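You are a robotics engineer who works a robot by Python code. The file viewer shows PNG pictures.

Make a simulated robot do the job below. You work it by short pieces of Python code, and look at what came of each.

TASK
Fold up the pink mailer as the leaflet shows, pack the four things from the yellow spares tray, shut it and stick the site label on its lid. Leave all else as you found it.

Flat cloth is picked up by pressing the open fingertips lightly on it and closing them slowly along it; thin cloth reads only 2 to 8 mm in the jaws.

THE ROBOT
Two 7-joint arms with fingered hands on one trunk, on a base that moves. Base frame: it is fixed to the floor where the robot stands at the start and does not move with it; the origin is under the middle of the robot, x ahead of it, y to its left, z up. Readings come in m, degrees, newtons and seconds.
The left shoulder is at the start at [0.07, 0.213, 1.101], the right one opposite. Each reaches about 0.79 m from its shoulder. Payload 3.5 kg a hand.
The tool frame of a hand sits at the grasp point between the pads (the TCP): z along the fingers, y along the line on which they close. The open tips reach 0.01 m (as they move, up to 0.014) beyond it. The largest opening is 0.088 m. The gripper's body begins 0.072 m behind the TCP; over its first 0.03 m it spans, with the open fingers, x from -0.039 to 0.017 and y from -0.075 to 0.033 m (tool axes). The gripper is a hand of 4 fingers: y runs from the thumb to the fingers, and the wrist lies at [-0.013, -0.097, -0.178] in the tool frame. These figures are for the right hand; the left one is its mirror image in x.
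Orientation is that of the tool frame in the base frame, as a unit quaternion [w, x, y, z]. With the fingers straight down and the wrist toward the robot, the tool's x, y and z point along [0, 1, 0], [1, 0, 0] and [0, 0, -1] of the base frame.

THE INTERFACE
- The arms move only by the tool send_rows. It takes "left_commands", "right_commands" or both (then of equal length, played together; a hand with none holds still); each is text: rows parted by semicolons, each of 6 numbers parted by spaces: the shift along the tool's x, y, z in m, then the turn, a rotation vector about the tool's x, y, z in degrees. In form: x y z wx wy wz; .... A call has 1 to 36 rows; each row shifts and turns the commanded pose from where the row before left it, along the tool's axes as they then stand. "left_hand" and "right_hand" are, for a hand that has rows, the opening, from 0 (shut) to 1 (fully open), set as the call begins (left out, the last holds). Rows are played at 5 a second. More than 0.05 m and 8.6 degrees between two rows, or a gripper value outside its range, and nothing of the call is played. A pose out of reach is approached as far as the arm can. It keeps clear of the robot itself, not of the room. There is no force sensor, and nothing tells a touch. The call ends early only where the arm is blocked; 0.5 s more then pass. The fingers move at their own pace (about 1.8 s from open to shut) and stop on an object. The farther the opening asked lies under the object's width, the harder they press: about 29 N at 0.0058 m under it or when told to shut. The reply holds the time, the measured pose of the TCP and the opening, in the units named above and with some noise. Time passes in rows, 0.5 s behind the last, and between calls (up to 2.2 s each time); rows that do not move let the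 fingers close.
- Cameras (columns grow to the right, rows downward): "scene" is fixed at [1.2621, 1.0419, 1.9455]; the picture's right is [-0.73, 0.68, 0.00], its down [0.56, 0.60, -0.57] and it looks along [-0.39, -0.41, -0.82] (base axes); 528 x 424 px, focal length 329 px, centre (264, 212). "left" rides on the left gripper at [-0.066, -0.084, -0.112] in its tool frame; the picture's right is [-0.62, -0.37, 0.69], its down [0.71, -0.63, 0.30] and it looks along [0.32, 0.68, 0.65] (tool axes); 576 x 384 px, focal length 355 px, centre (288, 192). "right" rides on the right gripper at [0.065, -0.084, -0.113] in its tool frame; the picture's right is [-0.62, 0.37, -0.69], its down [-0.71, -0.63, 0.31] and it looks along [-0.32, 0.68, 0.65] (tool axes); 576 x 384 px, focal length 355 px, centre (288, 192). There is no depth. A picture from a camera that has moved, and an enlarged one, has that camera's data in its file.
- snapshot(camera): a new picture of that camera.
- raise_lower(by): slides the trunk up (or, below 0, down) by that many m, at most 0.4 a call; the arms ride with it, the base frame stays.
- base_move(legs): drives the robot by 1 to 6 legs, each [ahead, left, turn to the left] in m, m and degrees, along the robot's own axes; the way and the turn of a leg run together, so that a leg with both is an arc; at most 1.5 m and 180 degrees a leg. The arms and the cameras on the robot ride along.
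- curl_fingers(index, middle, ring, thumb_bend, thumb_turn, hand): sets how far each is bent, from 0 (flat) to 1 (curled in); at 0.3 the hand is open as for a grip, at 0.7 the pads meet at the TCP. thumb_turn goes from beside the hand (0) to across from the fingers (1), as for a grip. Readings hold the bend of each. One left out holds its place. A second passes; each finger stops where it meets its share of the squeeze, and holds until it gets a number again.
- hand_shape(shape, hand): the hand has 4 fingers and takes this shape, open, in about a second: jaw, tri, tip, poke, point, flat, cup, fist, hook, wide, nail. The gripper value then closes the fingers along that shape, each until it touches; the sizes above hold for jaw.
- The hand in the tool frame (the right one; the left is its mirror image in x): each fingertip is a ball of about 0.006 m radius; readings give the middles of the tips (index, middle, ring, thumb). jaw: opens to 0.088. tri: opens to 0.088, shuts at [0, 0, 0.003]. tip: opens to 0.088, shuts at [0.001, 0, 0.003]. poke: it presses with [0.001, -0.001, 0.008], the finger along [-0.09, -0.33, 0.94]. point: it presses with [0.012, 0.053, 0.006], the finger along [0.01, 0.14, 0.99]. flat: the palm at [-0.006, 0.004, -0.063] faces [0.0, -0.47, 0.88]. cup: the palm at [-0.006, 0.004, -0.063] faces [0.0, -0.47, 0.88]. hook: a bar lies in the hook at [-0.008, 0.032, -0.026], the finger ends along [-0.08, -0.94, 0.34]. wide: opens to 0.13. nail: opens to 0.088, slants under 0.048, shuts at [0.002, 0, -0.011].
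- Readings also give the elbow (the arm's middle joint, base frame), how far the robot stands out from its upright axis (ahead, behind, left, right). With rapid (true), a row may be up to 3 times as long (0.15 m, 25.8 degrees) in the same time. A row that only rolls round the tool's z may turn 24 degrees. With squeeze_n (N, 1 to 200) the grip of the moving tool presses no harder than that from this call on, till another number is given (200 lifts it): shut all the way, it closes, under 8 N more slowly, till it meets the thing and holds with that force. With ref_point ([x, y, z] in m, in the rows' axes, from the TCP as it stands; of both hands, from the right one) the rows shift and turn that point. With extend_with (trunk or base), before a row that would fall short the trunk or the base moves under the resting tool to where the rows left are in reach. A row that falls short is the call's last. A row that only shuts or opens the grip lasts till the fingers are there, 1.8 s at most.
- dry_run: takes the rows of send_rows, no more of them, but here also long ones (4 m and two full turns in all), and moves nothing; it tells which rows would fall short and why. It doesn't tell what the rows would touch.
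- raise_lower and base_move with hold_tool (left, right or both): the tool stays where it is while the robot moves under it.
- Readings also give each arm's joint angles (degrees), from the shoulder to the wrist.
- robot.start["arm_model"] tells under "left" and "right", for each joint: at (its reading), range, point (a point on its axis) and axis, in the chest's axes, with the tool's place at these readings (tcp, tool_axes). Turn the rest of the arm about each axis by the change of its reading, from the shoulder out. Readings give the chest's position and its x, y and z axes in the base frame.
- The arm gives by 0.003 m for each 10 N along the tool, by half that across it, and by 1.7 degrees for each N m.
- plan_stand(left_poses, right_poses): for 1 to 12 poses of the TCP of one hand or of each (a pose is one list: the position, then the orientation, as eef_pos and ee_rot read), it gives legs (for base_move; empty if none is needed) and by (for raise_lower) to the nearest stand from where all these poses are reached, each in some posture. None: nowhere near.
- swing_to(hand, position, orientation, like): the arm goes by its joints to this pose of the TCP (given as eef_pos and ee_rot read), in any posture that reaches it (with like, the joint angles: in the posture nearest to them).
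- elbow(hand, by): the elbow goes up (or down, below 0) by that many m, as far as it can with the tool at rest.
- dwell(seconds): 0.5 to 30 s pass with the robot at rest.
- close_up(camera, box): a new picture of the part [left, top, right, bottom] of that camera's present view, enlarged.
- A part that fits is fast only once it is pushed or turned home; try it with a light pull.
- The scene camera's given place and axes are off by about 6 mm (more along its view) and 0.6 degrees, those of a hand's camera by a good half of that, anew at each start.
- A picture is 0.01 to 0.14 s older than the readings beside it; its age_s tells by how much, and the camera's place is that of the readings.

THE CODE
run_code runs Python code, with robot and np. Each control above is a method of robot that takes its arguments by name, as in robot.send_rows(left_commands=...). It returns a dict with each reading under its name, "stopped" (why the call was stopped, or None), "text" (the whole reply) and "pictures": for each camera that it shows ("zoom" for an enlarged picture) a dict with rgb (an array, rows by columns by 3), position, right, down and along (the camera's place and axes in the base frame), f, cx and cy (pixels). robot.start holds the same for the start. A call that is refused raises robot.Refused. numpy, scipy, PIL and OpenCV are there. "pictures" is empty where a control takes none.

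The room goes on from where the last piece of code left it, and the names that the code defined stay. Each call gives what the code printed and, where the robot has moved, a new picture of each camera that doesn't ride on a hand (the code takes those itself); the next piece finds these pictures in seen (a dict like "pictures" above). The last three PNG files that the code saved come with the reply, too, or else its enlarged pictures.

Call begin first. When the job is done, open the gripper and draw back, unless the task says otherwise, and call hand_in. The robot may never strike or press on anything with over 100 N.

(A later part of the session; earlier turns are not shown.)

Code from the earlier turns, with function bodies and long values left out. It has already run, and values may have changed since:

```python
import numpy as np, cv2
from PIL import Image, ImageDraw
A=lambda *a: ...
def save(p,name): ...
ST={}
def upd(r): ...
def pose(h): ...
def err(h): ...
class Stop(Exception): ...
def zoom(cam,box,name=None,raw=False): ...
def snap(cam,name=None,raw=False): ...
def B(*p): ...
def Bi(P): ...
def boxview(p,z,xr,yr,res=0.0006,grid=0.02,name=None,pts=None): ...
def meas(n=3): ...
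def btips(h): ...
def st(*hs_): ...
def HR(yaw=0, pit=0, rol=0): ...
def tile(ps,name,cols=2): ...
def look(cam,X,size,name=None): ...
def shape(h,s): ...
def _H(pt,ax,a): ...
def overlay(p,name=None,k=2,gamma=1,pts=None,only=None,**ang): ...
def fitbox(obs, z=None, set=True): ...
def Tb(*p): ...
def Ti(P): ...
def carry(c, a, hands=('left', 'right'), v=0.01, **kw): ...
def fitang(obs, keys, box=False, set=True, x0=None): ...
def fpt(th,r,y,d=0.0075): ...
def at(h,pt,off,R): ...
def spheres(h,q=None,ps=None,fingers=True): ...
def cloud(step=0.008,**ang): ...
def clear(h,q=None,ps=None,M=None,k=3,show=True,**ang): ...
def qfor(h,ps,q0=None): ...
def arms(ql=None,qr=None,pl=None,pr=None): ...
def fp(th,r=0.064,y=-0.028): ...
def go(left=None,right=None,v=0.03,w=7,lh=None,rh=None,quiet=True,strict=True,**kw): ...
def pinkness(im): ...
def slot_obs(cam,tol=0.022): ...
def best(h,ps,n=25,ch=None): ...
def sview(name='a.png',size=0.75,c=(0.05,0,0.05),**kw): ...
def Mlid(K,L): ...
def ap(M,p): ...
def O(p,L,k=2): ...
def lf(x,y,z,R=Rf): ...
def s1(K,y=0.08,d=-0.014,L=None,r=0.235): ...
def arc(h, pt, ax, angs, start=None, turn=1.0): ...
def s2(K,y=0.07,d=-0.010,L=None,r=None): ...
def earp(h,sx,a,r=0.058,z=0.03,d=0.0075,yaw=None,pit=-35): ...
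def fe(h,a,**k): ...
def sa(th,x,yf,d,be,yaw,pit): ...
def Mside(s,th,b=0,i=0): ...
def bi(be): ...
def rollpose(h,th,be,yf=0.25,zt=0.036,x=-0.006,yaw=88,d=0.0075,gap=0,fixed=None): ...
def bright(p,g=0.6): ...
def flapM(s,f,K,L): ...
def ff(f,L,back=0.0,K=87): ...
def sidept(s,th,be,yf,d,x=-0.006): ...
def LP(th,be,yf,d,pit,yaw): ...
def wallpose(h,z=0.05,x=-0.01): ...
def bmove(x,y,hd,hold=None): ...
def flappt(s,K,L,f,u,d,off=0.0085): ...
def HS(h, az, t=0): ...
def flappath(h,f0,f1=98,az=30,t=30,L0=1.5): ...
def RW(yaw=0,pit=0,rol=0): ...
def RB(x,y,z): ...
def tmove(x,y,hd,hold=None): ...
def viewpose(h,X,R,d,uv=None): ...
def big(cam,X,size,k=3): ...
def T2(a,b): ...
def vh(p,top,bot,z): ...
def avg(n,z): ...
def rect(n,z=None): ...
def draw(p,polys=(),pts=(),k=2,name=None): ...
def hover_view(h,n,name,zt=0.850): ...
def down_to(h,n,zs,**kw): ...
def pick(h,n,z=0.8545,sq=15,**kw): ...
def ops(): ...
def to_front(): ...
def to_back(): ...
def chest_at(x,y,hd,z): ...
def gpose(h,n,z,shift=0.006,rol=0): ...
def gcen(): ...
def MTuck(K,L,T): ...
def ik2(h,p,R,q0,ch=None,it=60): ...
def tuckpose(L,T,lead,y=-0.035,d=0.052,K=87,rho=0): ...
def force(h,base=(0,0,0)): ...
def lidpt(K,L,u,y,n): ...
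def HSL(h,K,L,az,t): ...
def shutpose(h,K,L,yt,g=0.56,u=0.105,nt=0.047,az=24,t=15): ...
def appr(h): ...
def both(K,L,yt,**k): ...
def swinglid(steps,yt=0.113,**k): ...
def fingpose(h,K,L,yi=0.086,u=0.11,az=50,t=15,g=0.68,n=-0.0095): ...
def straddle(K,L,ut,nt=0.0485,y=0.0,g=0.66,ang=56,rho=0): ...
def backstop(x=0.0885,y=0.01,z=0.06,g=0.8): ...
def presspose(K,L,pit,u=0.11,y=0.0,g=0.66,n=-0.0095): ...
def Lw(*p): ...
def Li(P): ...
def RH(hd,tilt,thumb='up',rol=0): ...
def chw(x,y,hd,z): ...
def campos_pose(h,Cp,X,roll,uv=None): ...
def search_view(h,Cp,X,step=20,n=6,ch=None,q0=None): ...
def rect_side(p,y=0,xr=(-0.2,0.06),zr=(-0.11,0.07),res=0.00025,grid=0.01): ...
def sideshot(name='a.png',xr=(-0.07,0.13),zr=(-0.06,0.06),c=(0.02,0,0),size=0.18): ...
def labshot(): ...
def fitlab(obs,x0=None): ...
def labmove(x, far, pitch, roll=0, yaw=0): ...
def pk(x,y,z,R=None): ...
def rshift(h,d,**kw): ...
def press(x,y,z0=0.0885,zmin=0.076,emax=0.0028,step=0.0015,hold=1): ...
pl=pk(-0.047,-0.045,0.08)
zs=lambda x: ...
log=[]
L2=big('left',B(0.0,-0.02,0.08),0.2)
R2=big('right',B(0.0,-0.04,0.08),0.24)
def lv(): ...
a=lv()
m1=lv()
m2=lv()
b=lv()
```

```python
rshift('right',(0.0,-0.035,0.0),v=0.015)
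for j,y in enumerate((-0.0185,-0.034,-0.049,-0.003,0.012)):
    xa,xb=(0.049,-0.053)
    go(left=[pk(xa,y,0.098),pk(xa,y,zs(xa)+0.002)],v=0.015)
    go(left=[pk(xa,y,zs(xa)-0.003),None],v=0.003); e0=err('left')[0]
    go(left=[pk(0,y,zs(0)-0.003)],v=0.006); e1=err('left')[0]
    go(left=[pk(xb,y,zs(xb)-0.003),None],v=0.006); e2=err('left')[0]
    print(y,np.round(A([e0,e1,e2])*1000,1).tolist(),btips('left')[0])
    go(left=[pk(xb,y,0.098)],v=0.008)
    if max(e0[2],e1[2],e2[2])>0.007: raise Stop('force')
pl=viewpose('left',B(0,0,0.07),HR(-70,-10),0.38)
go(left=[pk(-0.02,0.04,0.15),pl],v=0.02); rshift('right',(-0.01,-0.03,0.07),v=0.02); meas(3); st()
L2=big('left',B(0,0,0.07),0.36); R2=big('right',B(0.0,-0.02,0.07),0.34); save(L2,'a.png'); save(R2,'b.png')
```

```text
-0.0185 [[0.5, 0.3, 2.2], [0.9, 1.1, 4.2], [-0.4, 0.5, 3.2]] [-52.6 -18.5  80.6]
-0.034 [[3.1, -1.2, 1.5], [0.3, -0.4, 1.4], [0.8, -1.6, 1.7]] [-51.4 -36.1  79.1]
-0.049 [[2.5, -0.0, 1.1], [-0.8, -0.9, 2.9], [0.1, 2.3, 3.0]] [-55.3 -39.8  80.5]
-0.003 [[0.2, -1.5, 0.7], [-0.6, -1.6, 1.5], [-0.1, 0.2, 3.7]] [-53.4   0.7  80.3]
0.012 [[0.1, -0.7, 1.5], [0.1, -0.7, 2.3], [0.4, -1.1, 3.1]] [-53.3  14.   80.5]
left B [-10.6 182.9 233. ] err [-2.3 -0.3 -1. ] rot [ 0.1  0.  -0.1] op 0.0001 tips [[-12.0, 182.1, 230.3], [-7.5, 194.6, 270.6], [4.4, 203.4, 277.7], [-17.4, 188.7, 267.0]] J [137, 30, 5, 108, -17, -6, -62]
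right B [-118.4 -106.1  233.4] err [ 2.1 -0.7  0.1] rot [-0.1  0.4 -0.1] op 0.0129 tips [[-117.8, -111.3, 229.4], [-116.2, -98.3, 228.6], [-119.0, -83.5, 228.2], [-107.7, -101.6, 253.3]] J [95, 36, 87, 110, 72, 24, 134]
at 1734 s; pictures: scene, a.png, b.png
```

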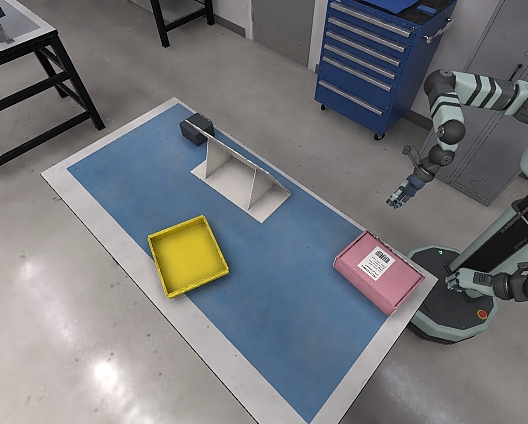

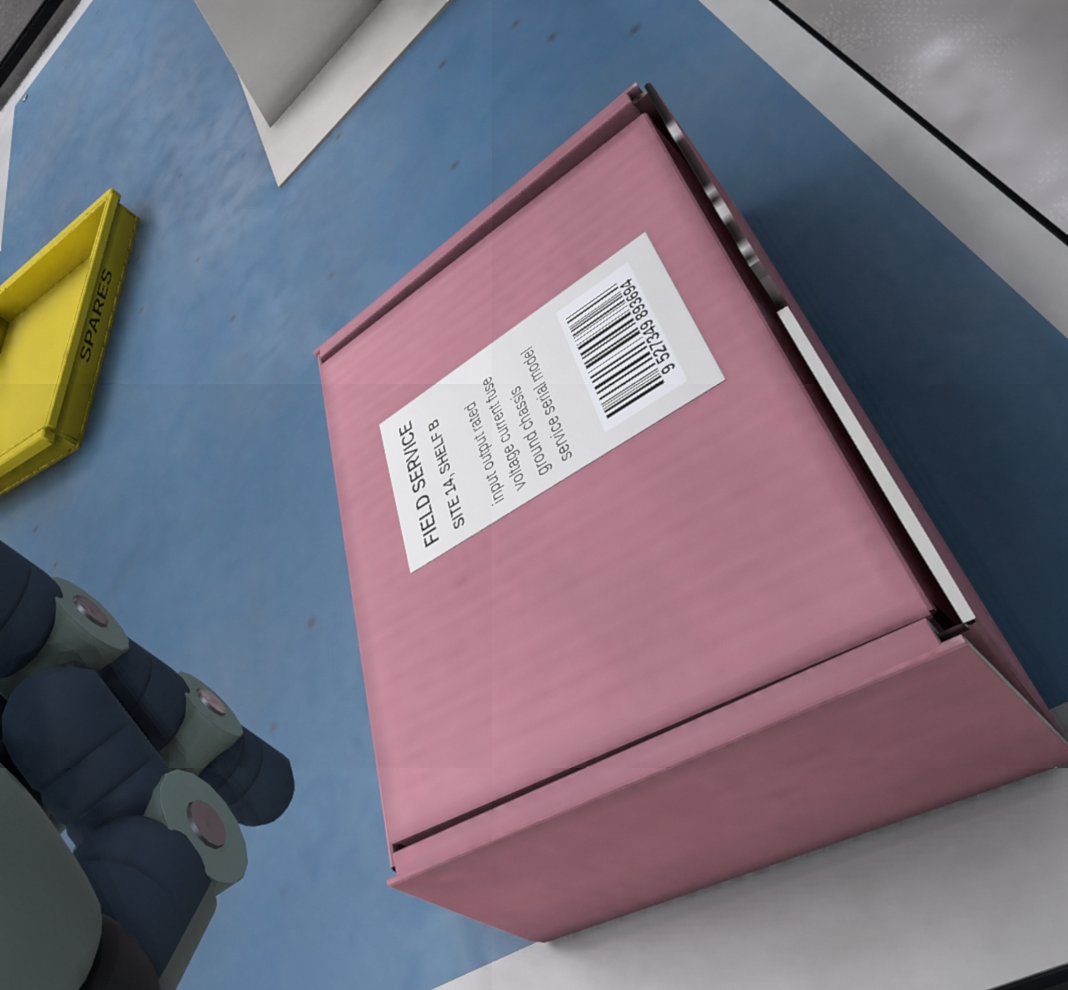

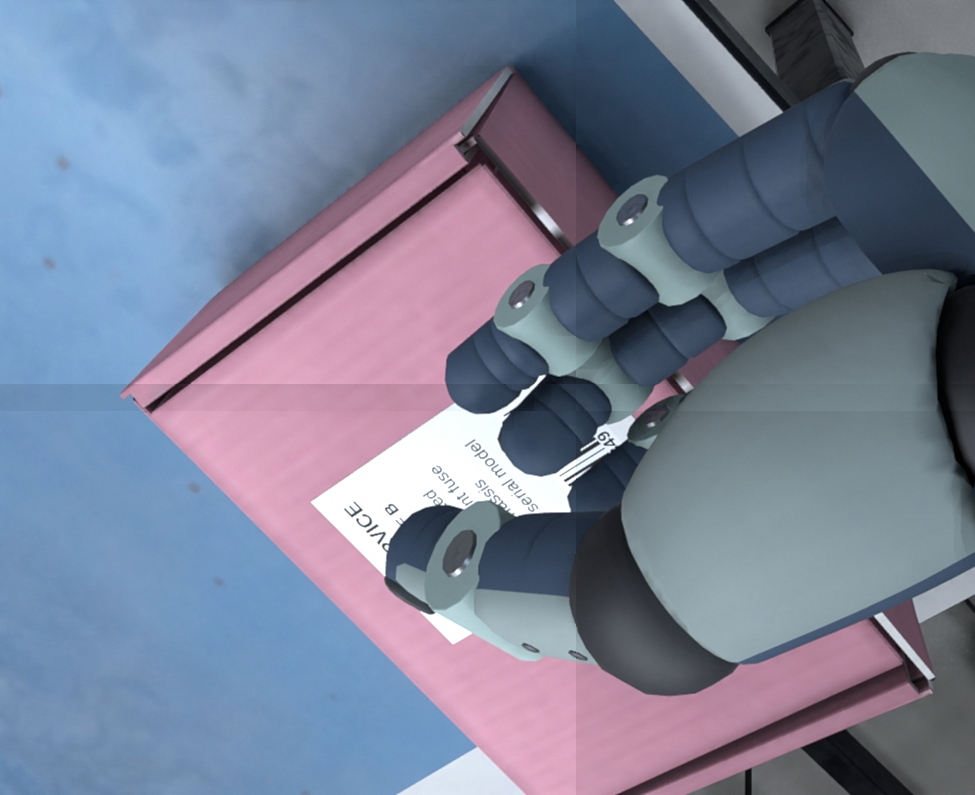

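```python
rshift('right',(-0.02,-0.04,0.0),v=0.02)
shape('left','jaw'); shape('right','jaw'); go(left=[None],right=[None],lh=1.0,rh=1.0)
upd(robot.dwell(seconds=15)); meas(2)
L3=big('left',B(0,0,0.07),0.36)
boxview(L3,0.075,(-0.11,0.11),(-0.15,0.15),res=0.0003,name='a.png')
upd(robot.raise_lower(by=0.0)) if False else None
s0=robot.start['pictures']['scene']; s1_=snap('scene')
a=np.asarray(s0['rgb']).astype(np.uint8)[70:424,20:460]; b=np.asarray(s1_['rgb']).astype(np.uint8)[70:424,20:460]
Image.fromarray(np.hstack([a,b])).resize((1584,637),Image.LANCZOS).save('b.png')
look('scene',B(0,0,0.05),0.42,'c.png'); st()
```

```text
left B [-11.1 182.6 232.1] err [-2.8 -0.6 -1.9] rot [ 0.1  0.  -0.1] op 0.0846 tips [[0.5, 134.4, 238.9], [14.5, 138.9, 237.3], [27.5, 144.1, 240.2], [-27.6, 229.0, 221.9]] J [137, 30, 5, 108, -17, -6, -62]
right B [-138.5 -144.8  234.6] err [2.  0.6 1.3] rot [-0.   0.2 -0.2] op 0.0817 tips [[-155.6, -154.7, 189.2], [-153.2, -141.4, 186.8], [-156.3, -126.6, 185.6], [-118.5, -139.5, 280.2]] J [96, 45, 86, 112, 69, 22, 128]
at 1760 s; pictures: scene, a.png, b.png, c.png
```

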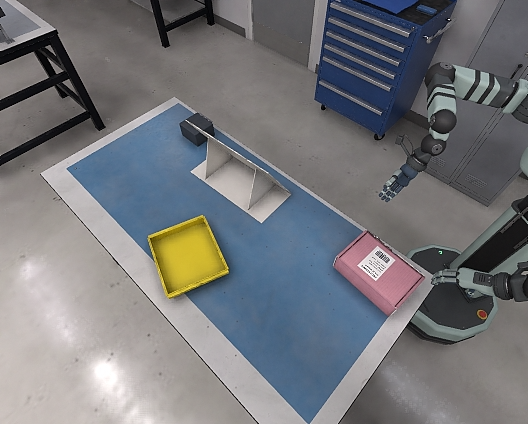

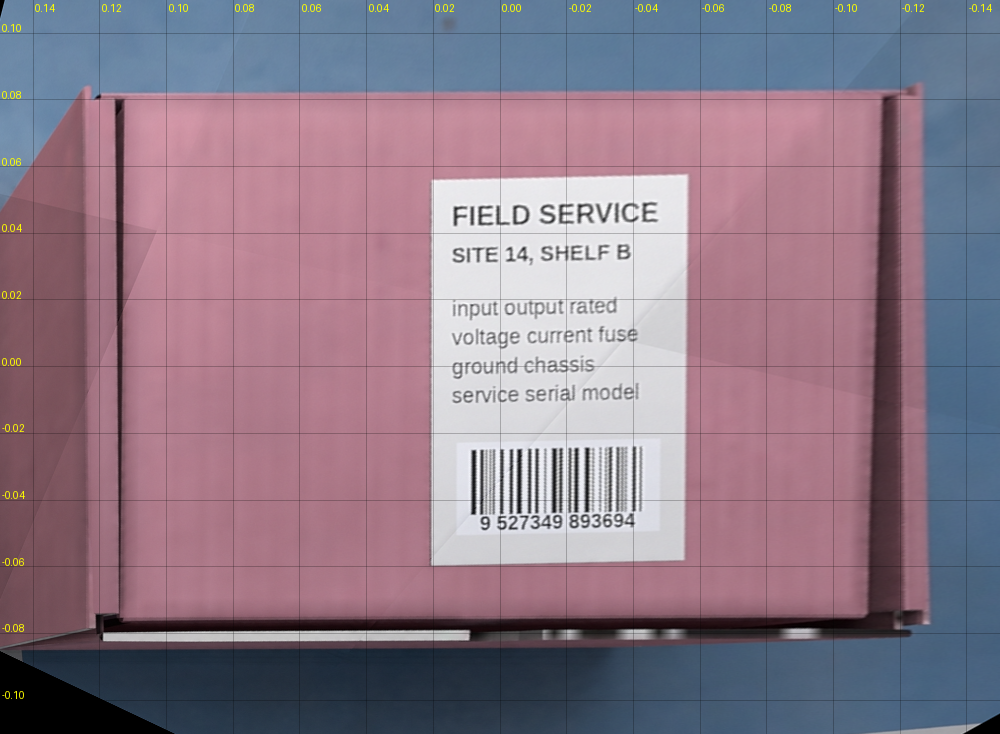

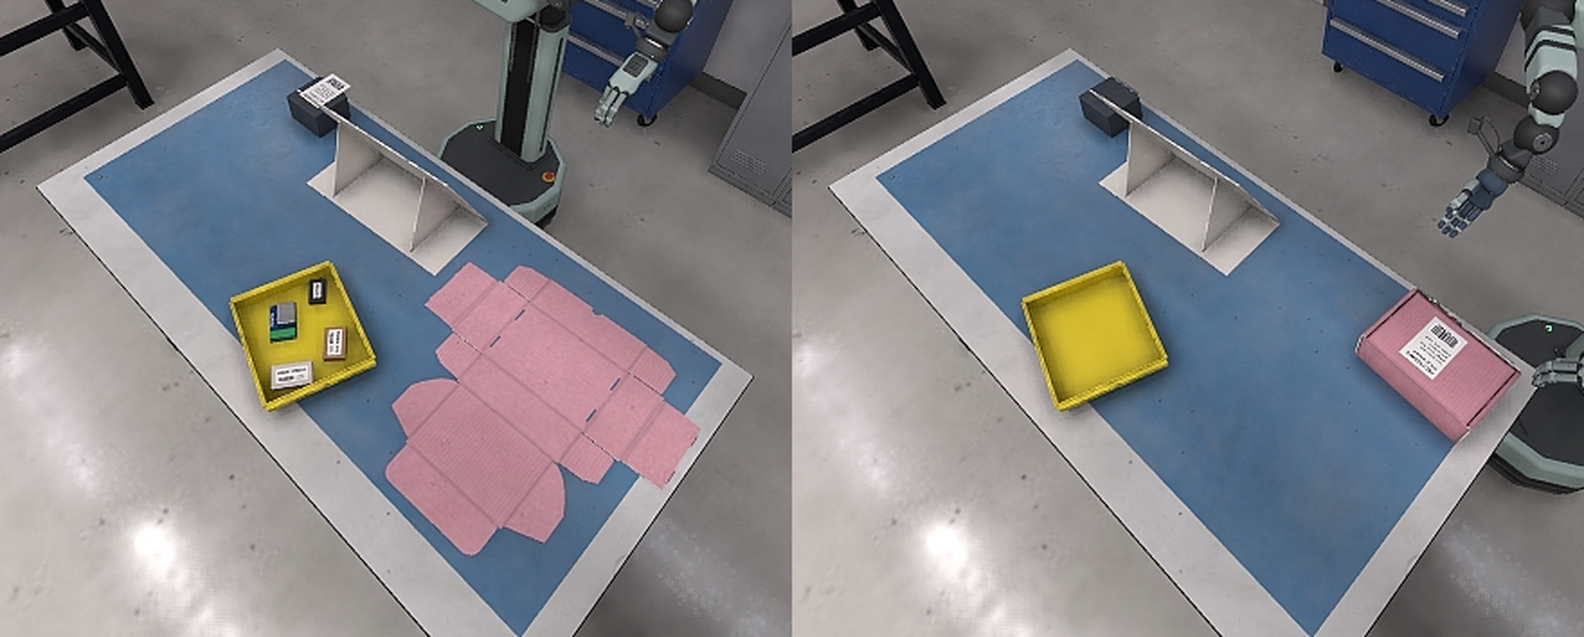

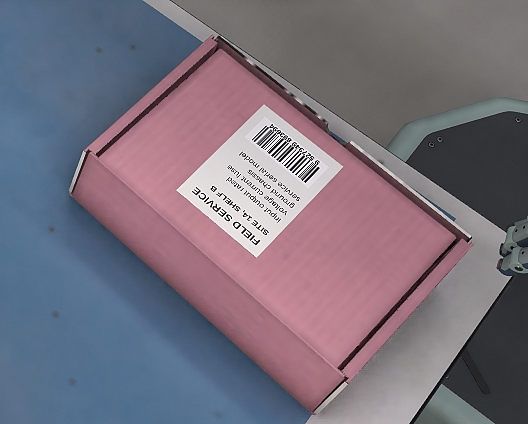

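```python
X0,Y0,H0=ST['robot x, y, heading']; bmove(X0-0.15,Y0+0.02,H0)
upd(robot.dwell(seconds=3)); look('scene',B(0,0,0.05),0.6,'a.png'); print(ST['left_opening'],ST['right_opening'],Bi(pose('left')[0]),Bi(pose('right')[0]))
```

```text
base [-0.0751, 1.2174, -26.0] None
0.0846 0.0817 [-0.161   0.2007  0.2323] [-0.2893 -0.1273  0.2327]
at 1769 s; pictures: scene, a.png
```

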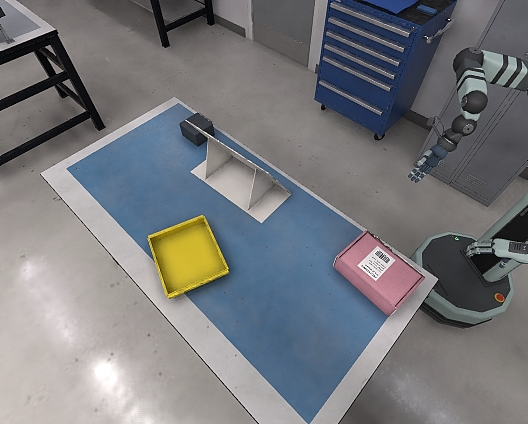

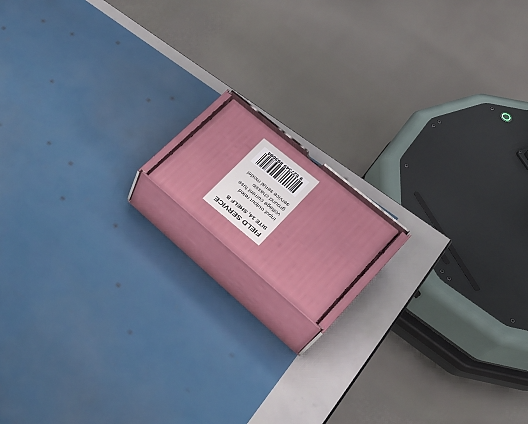

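Request:
hand_in()

```text
Handed in.
```

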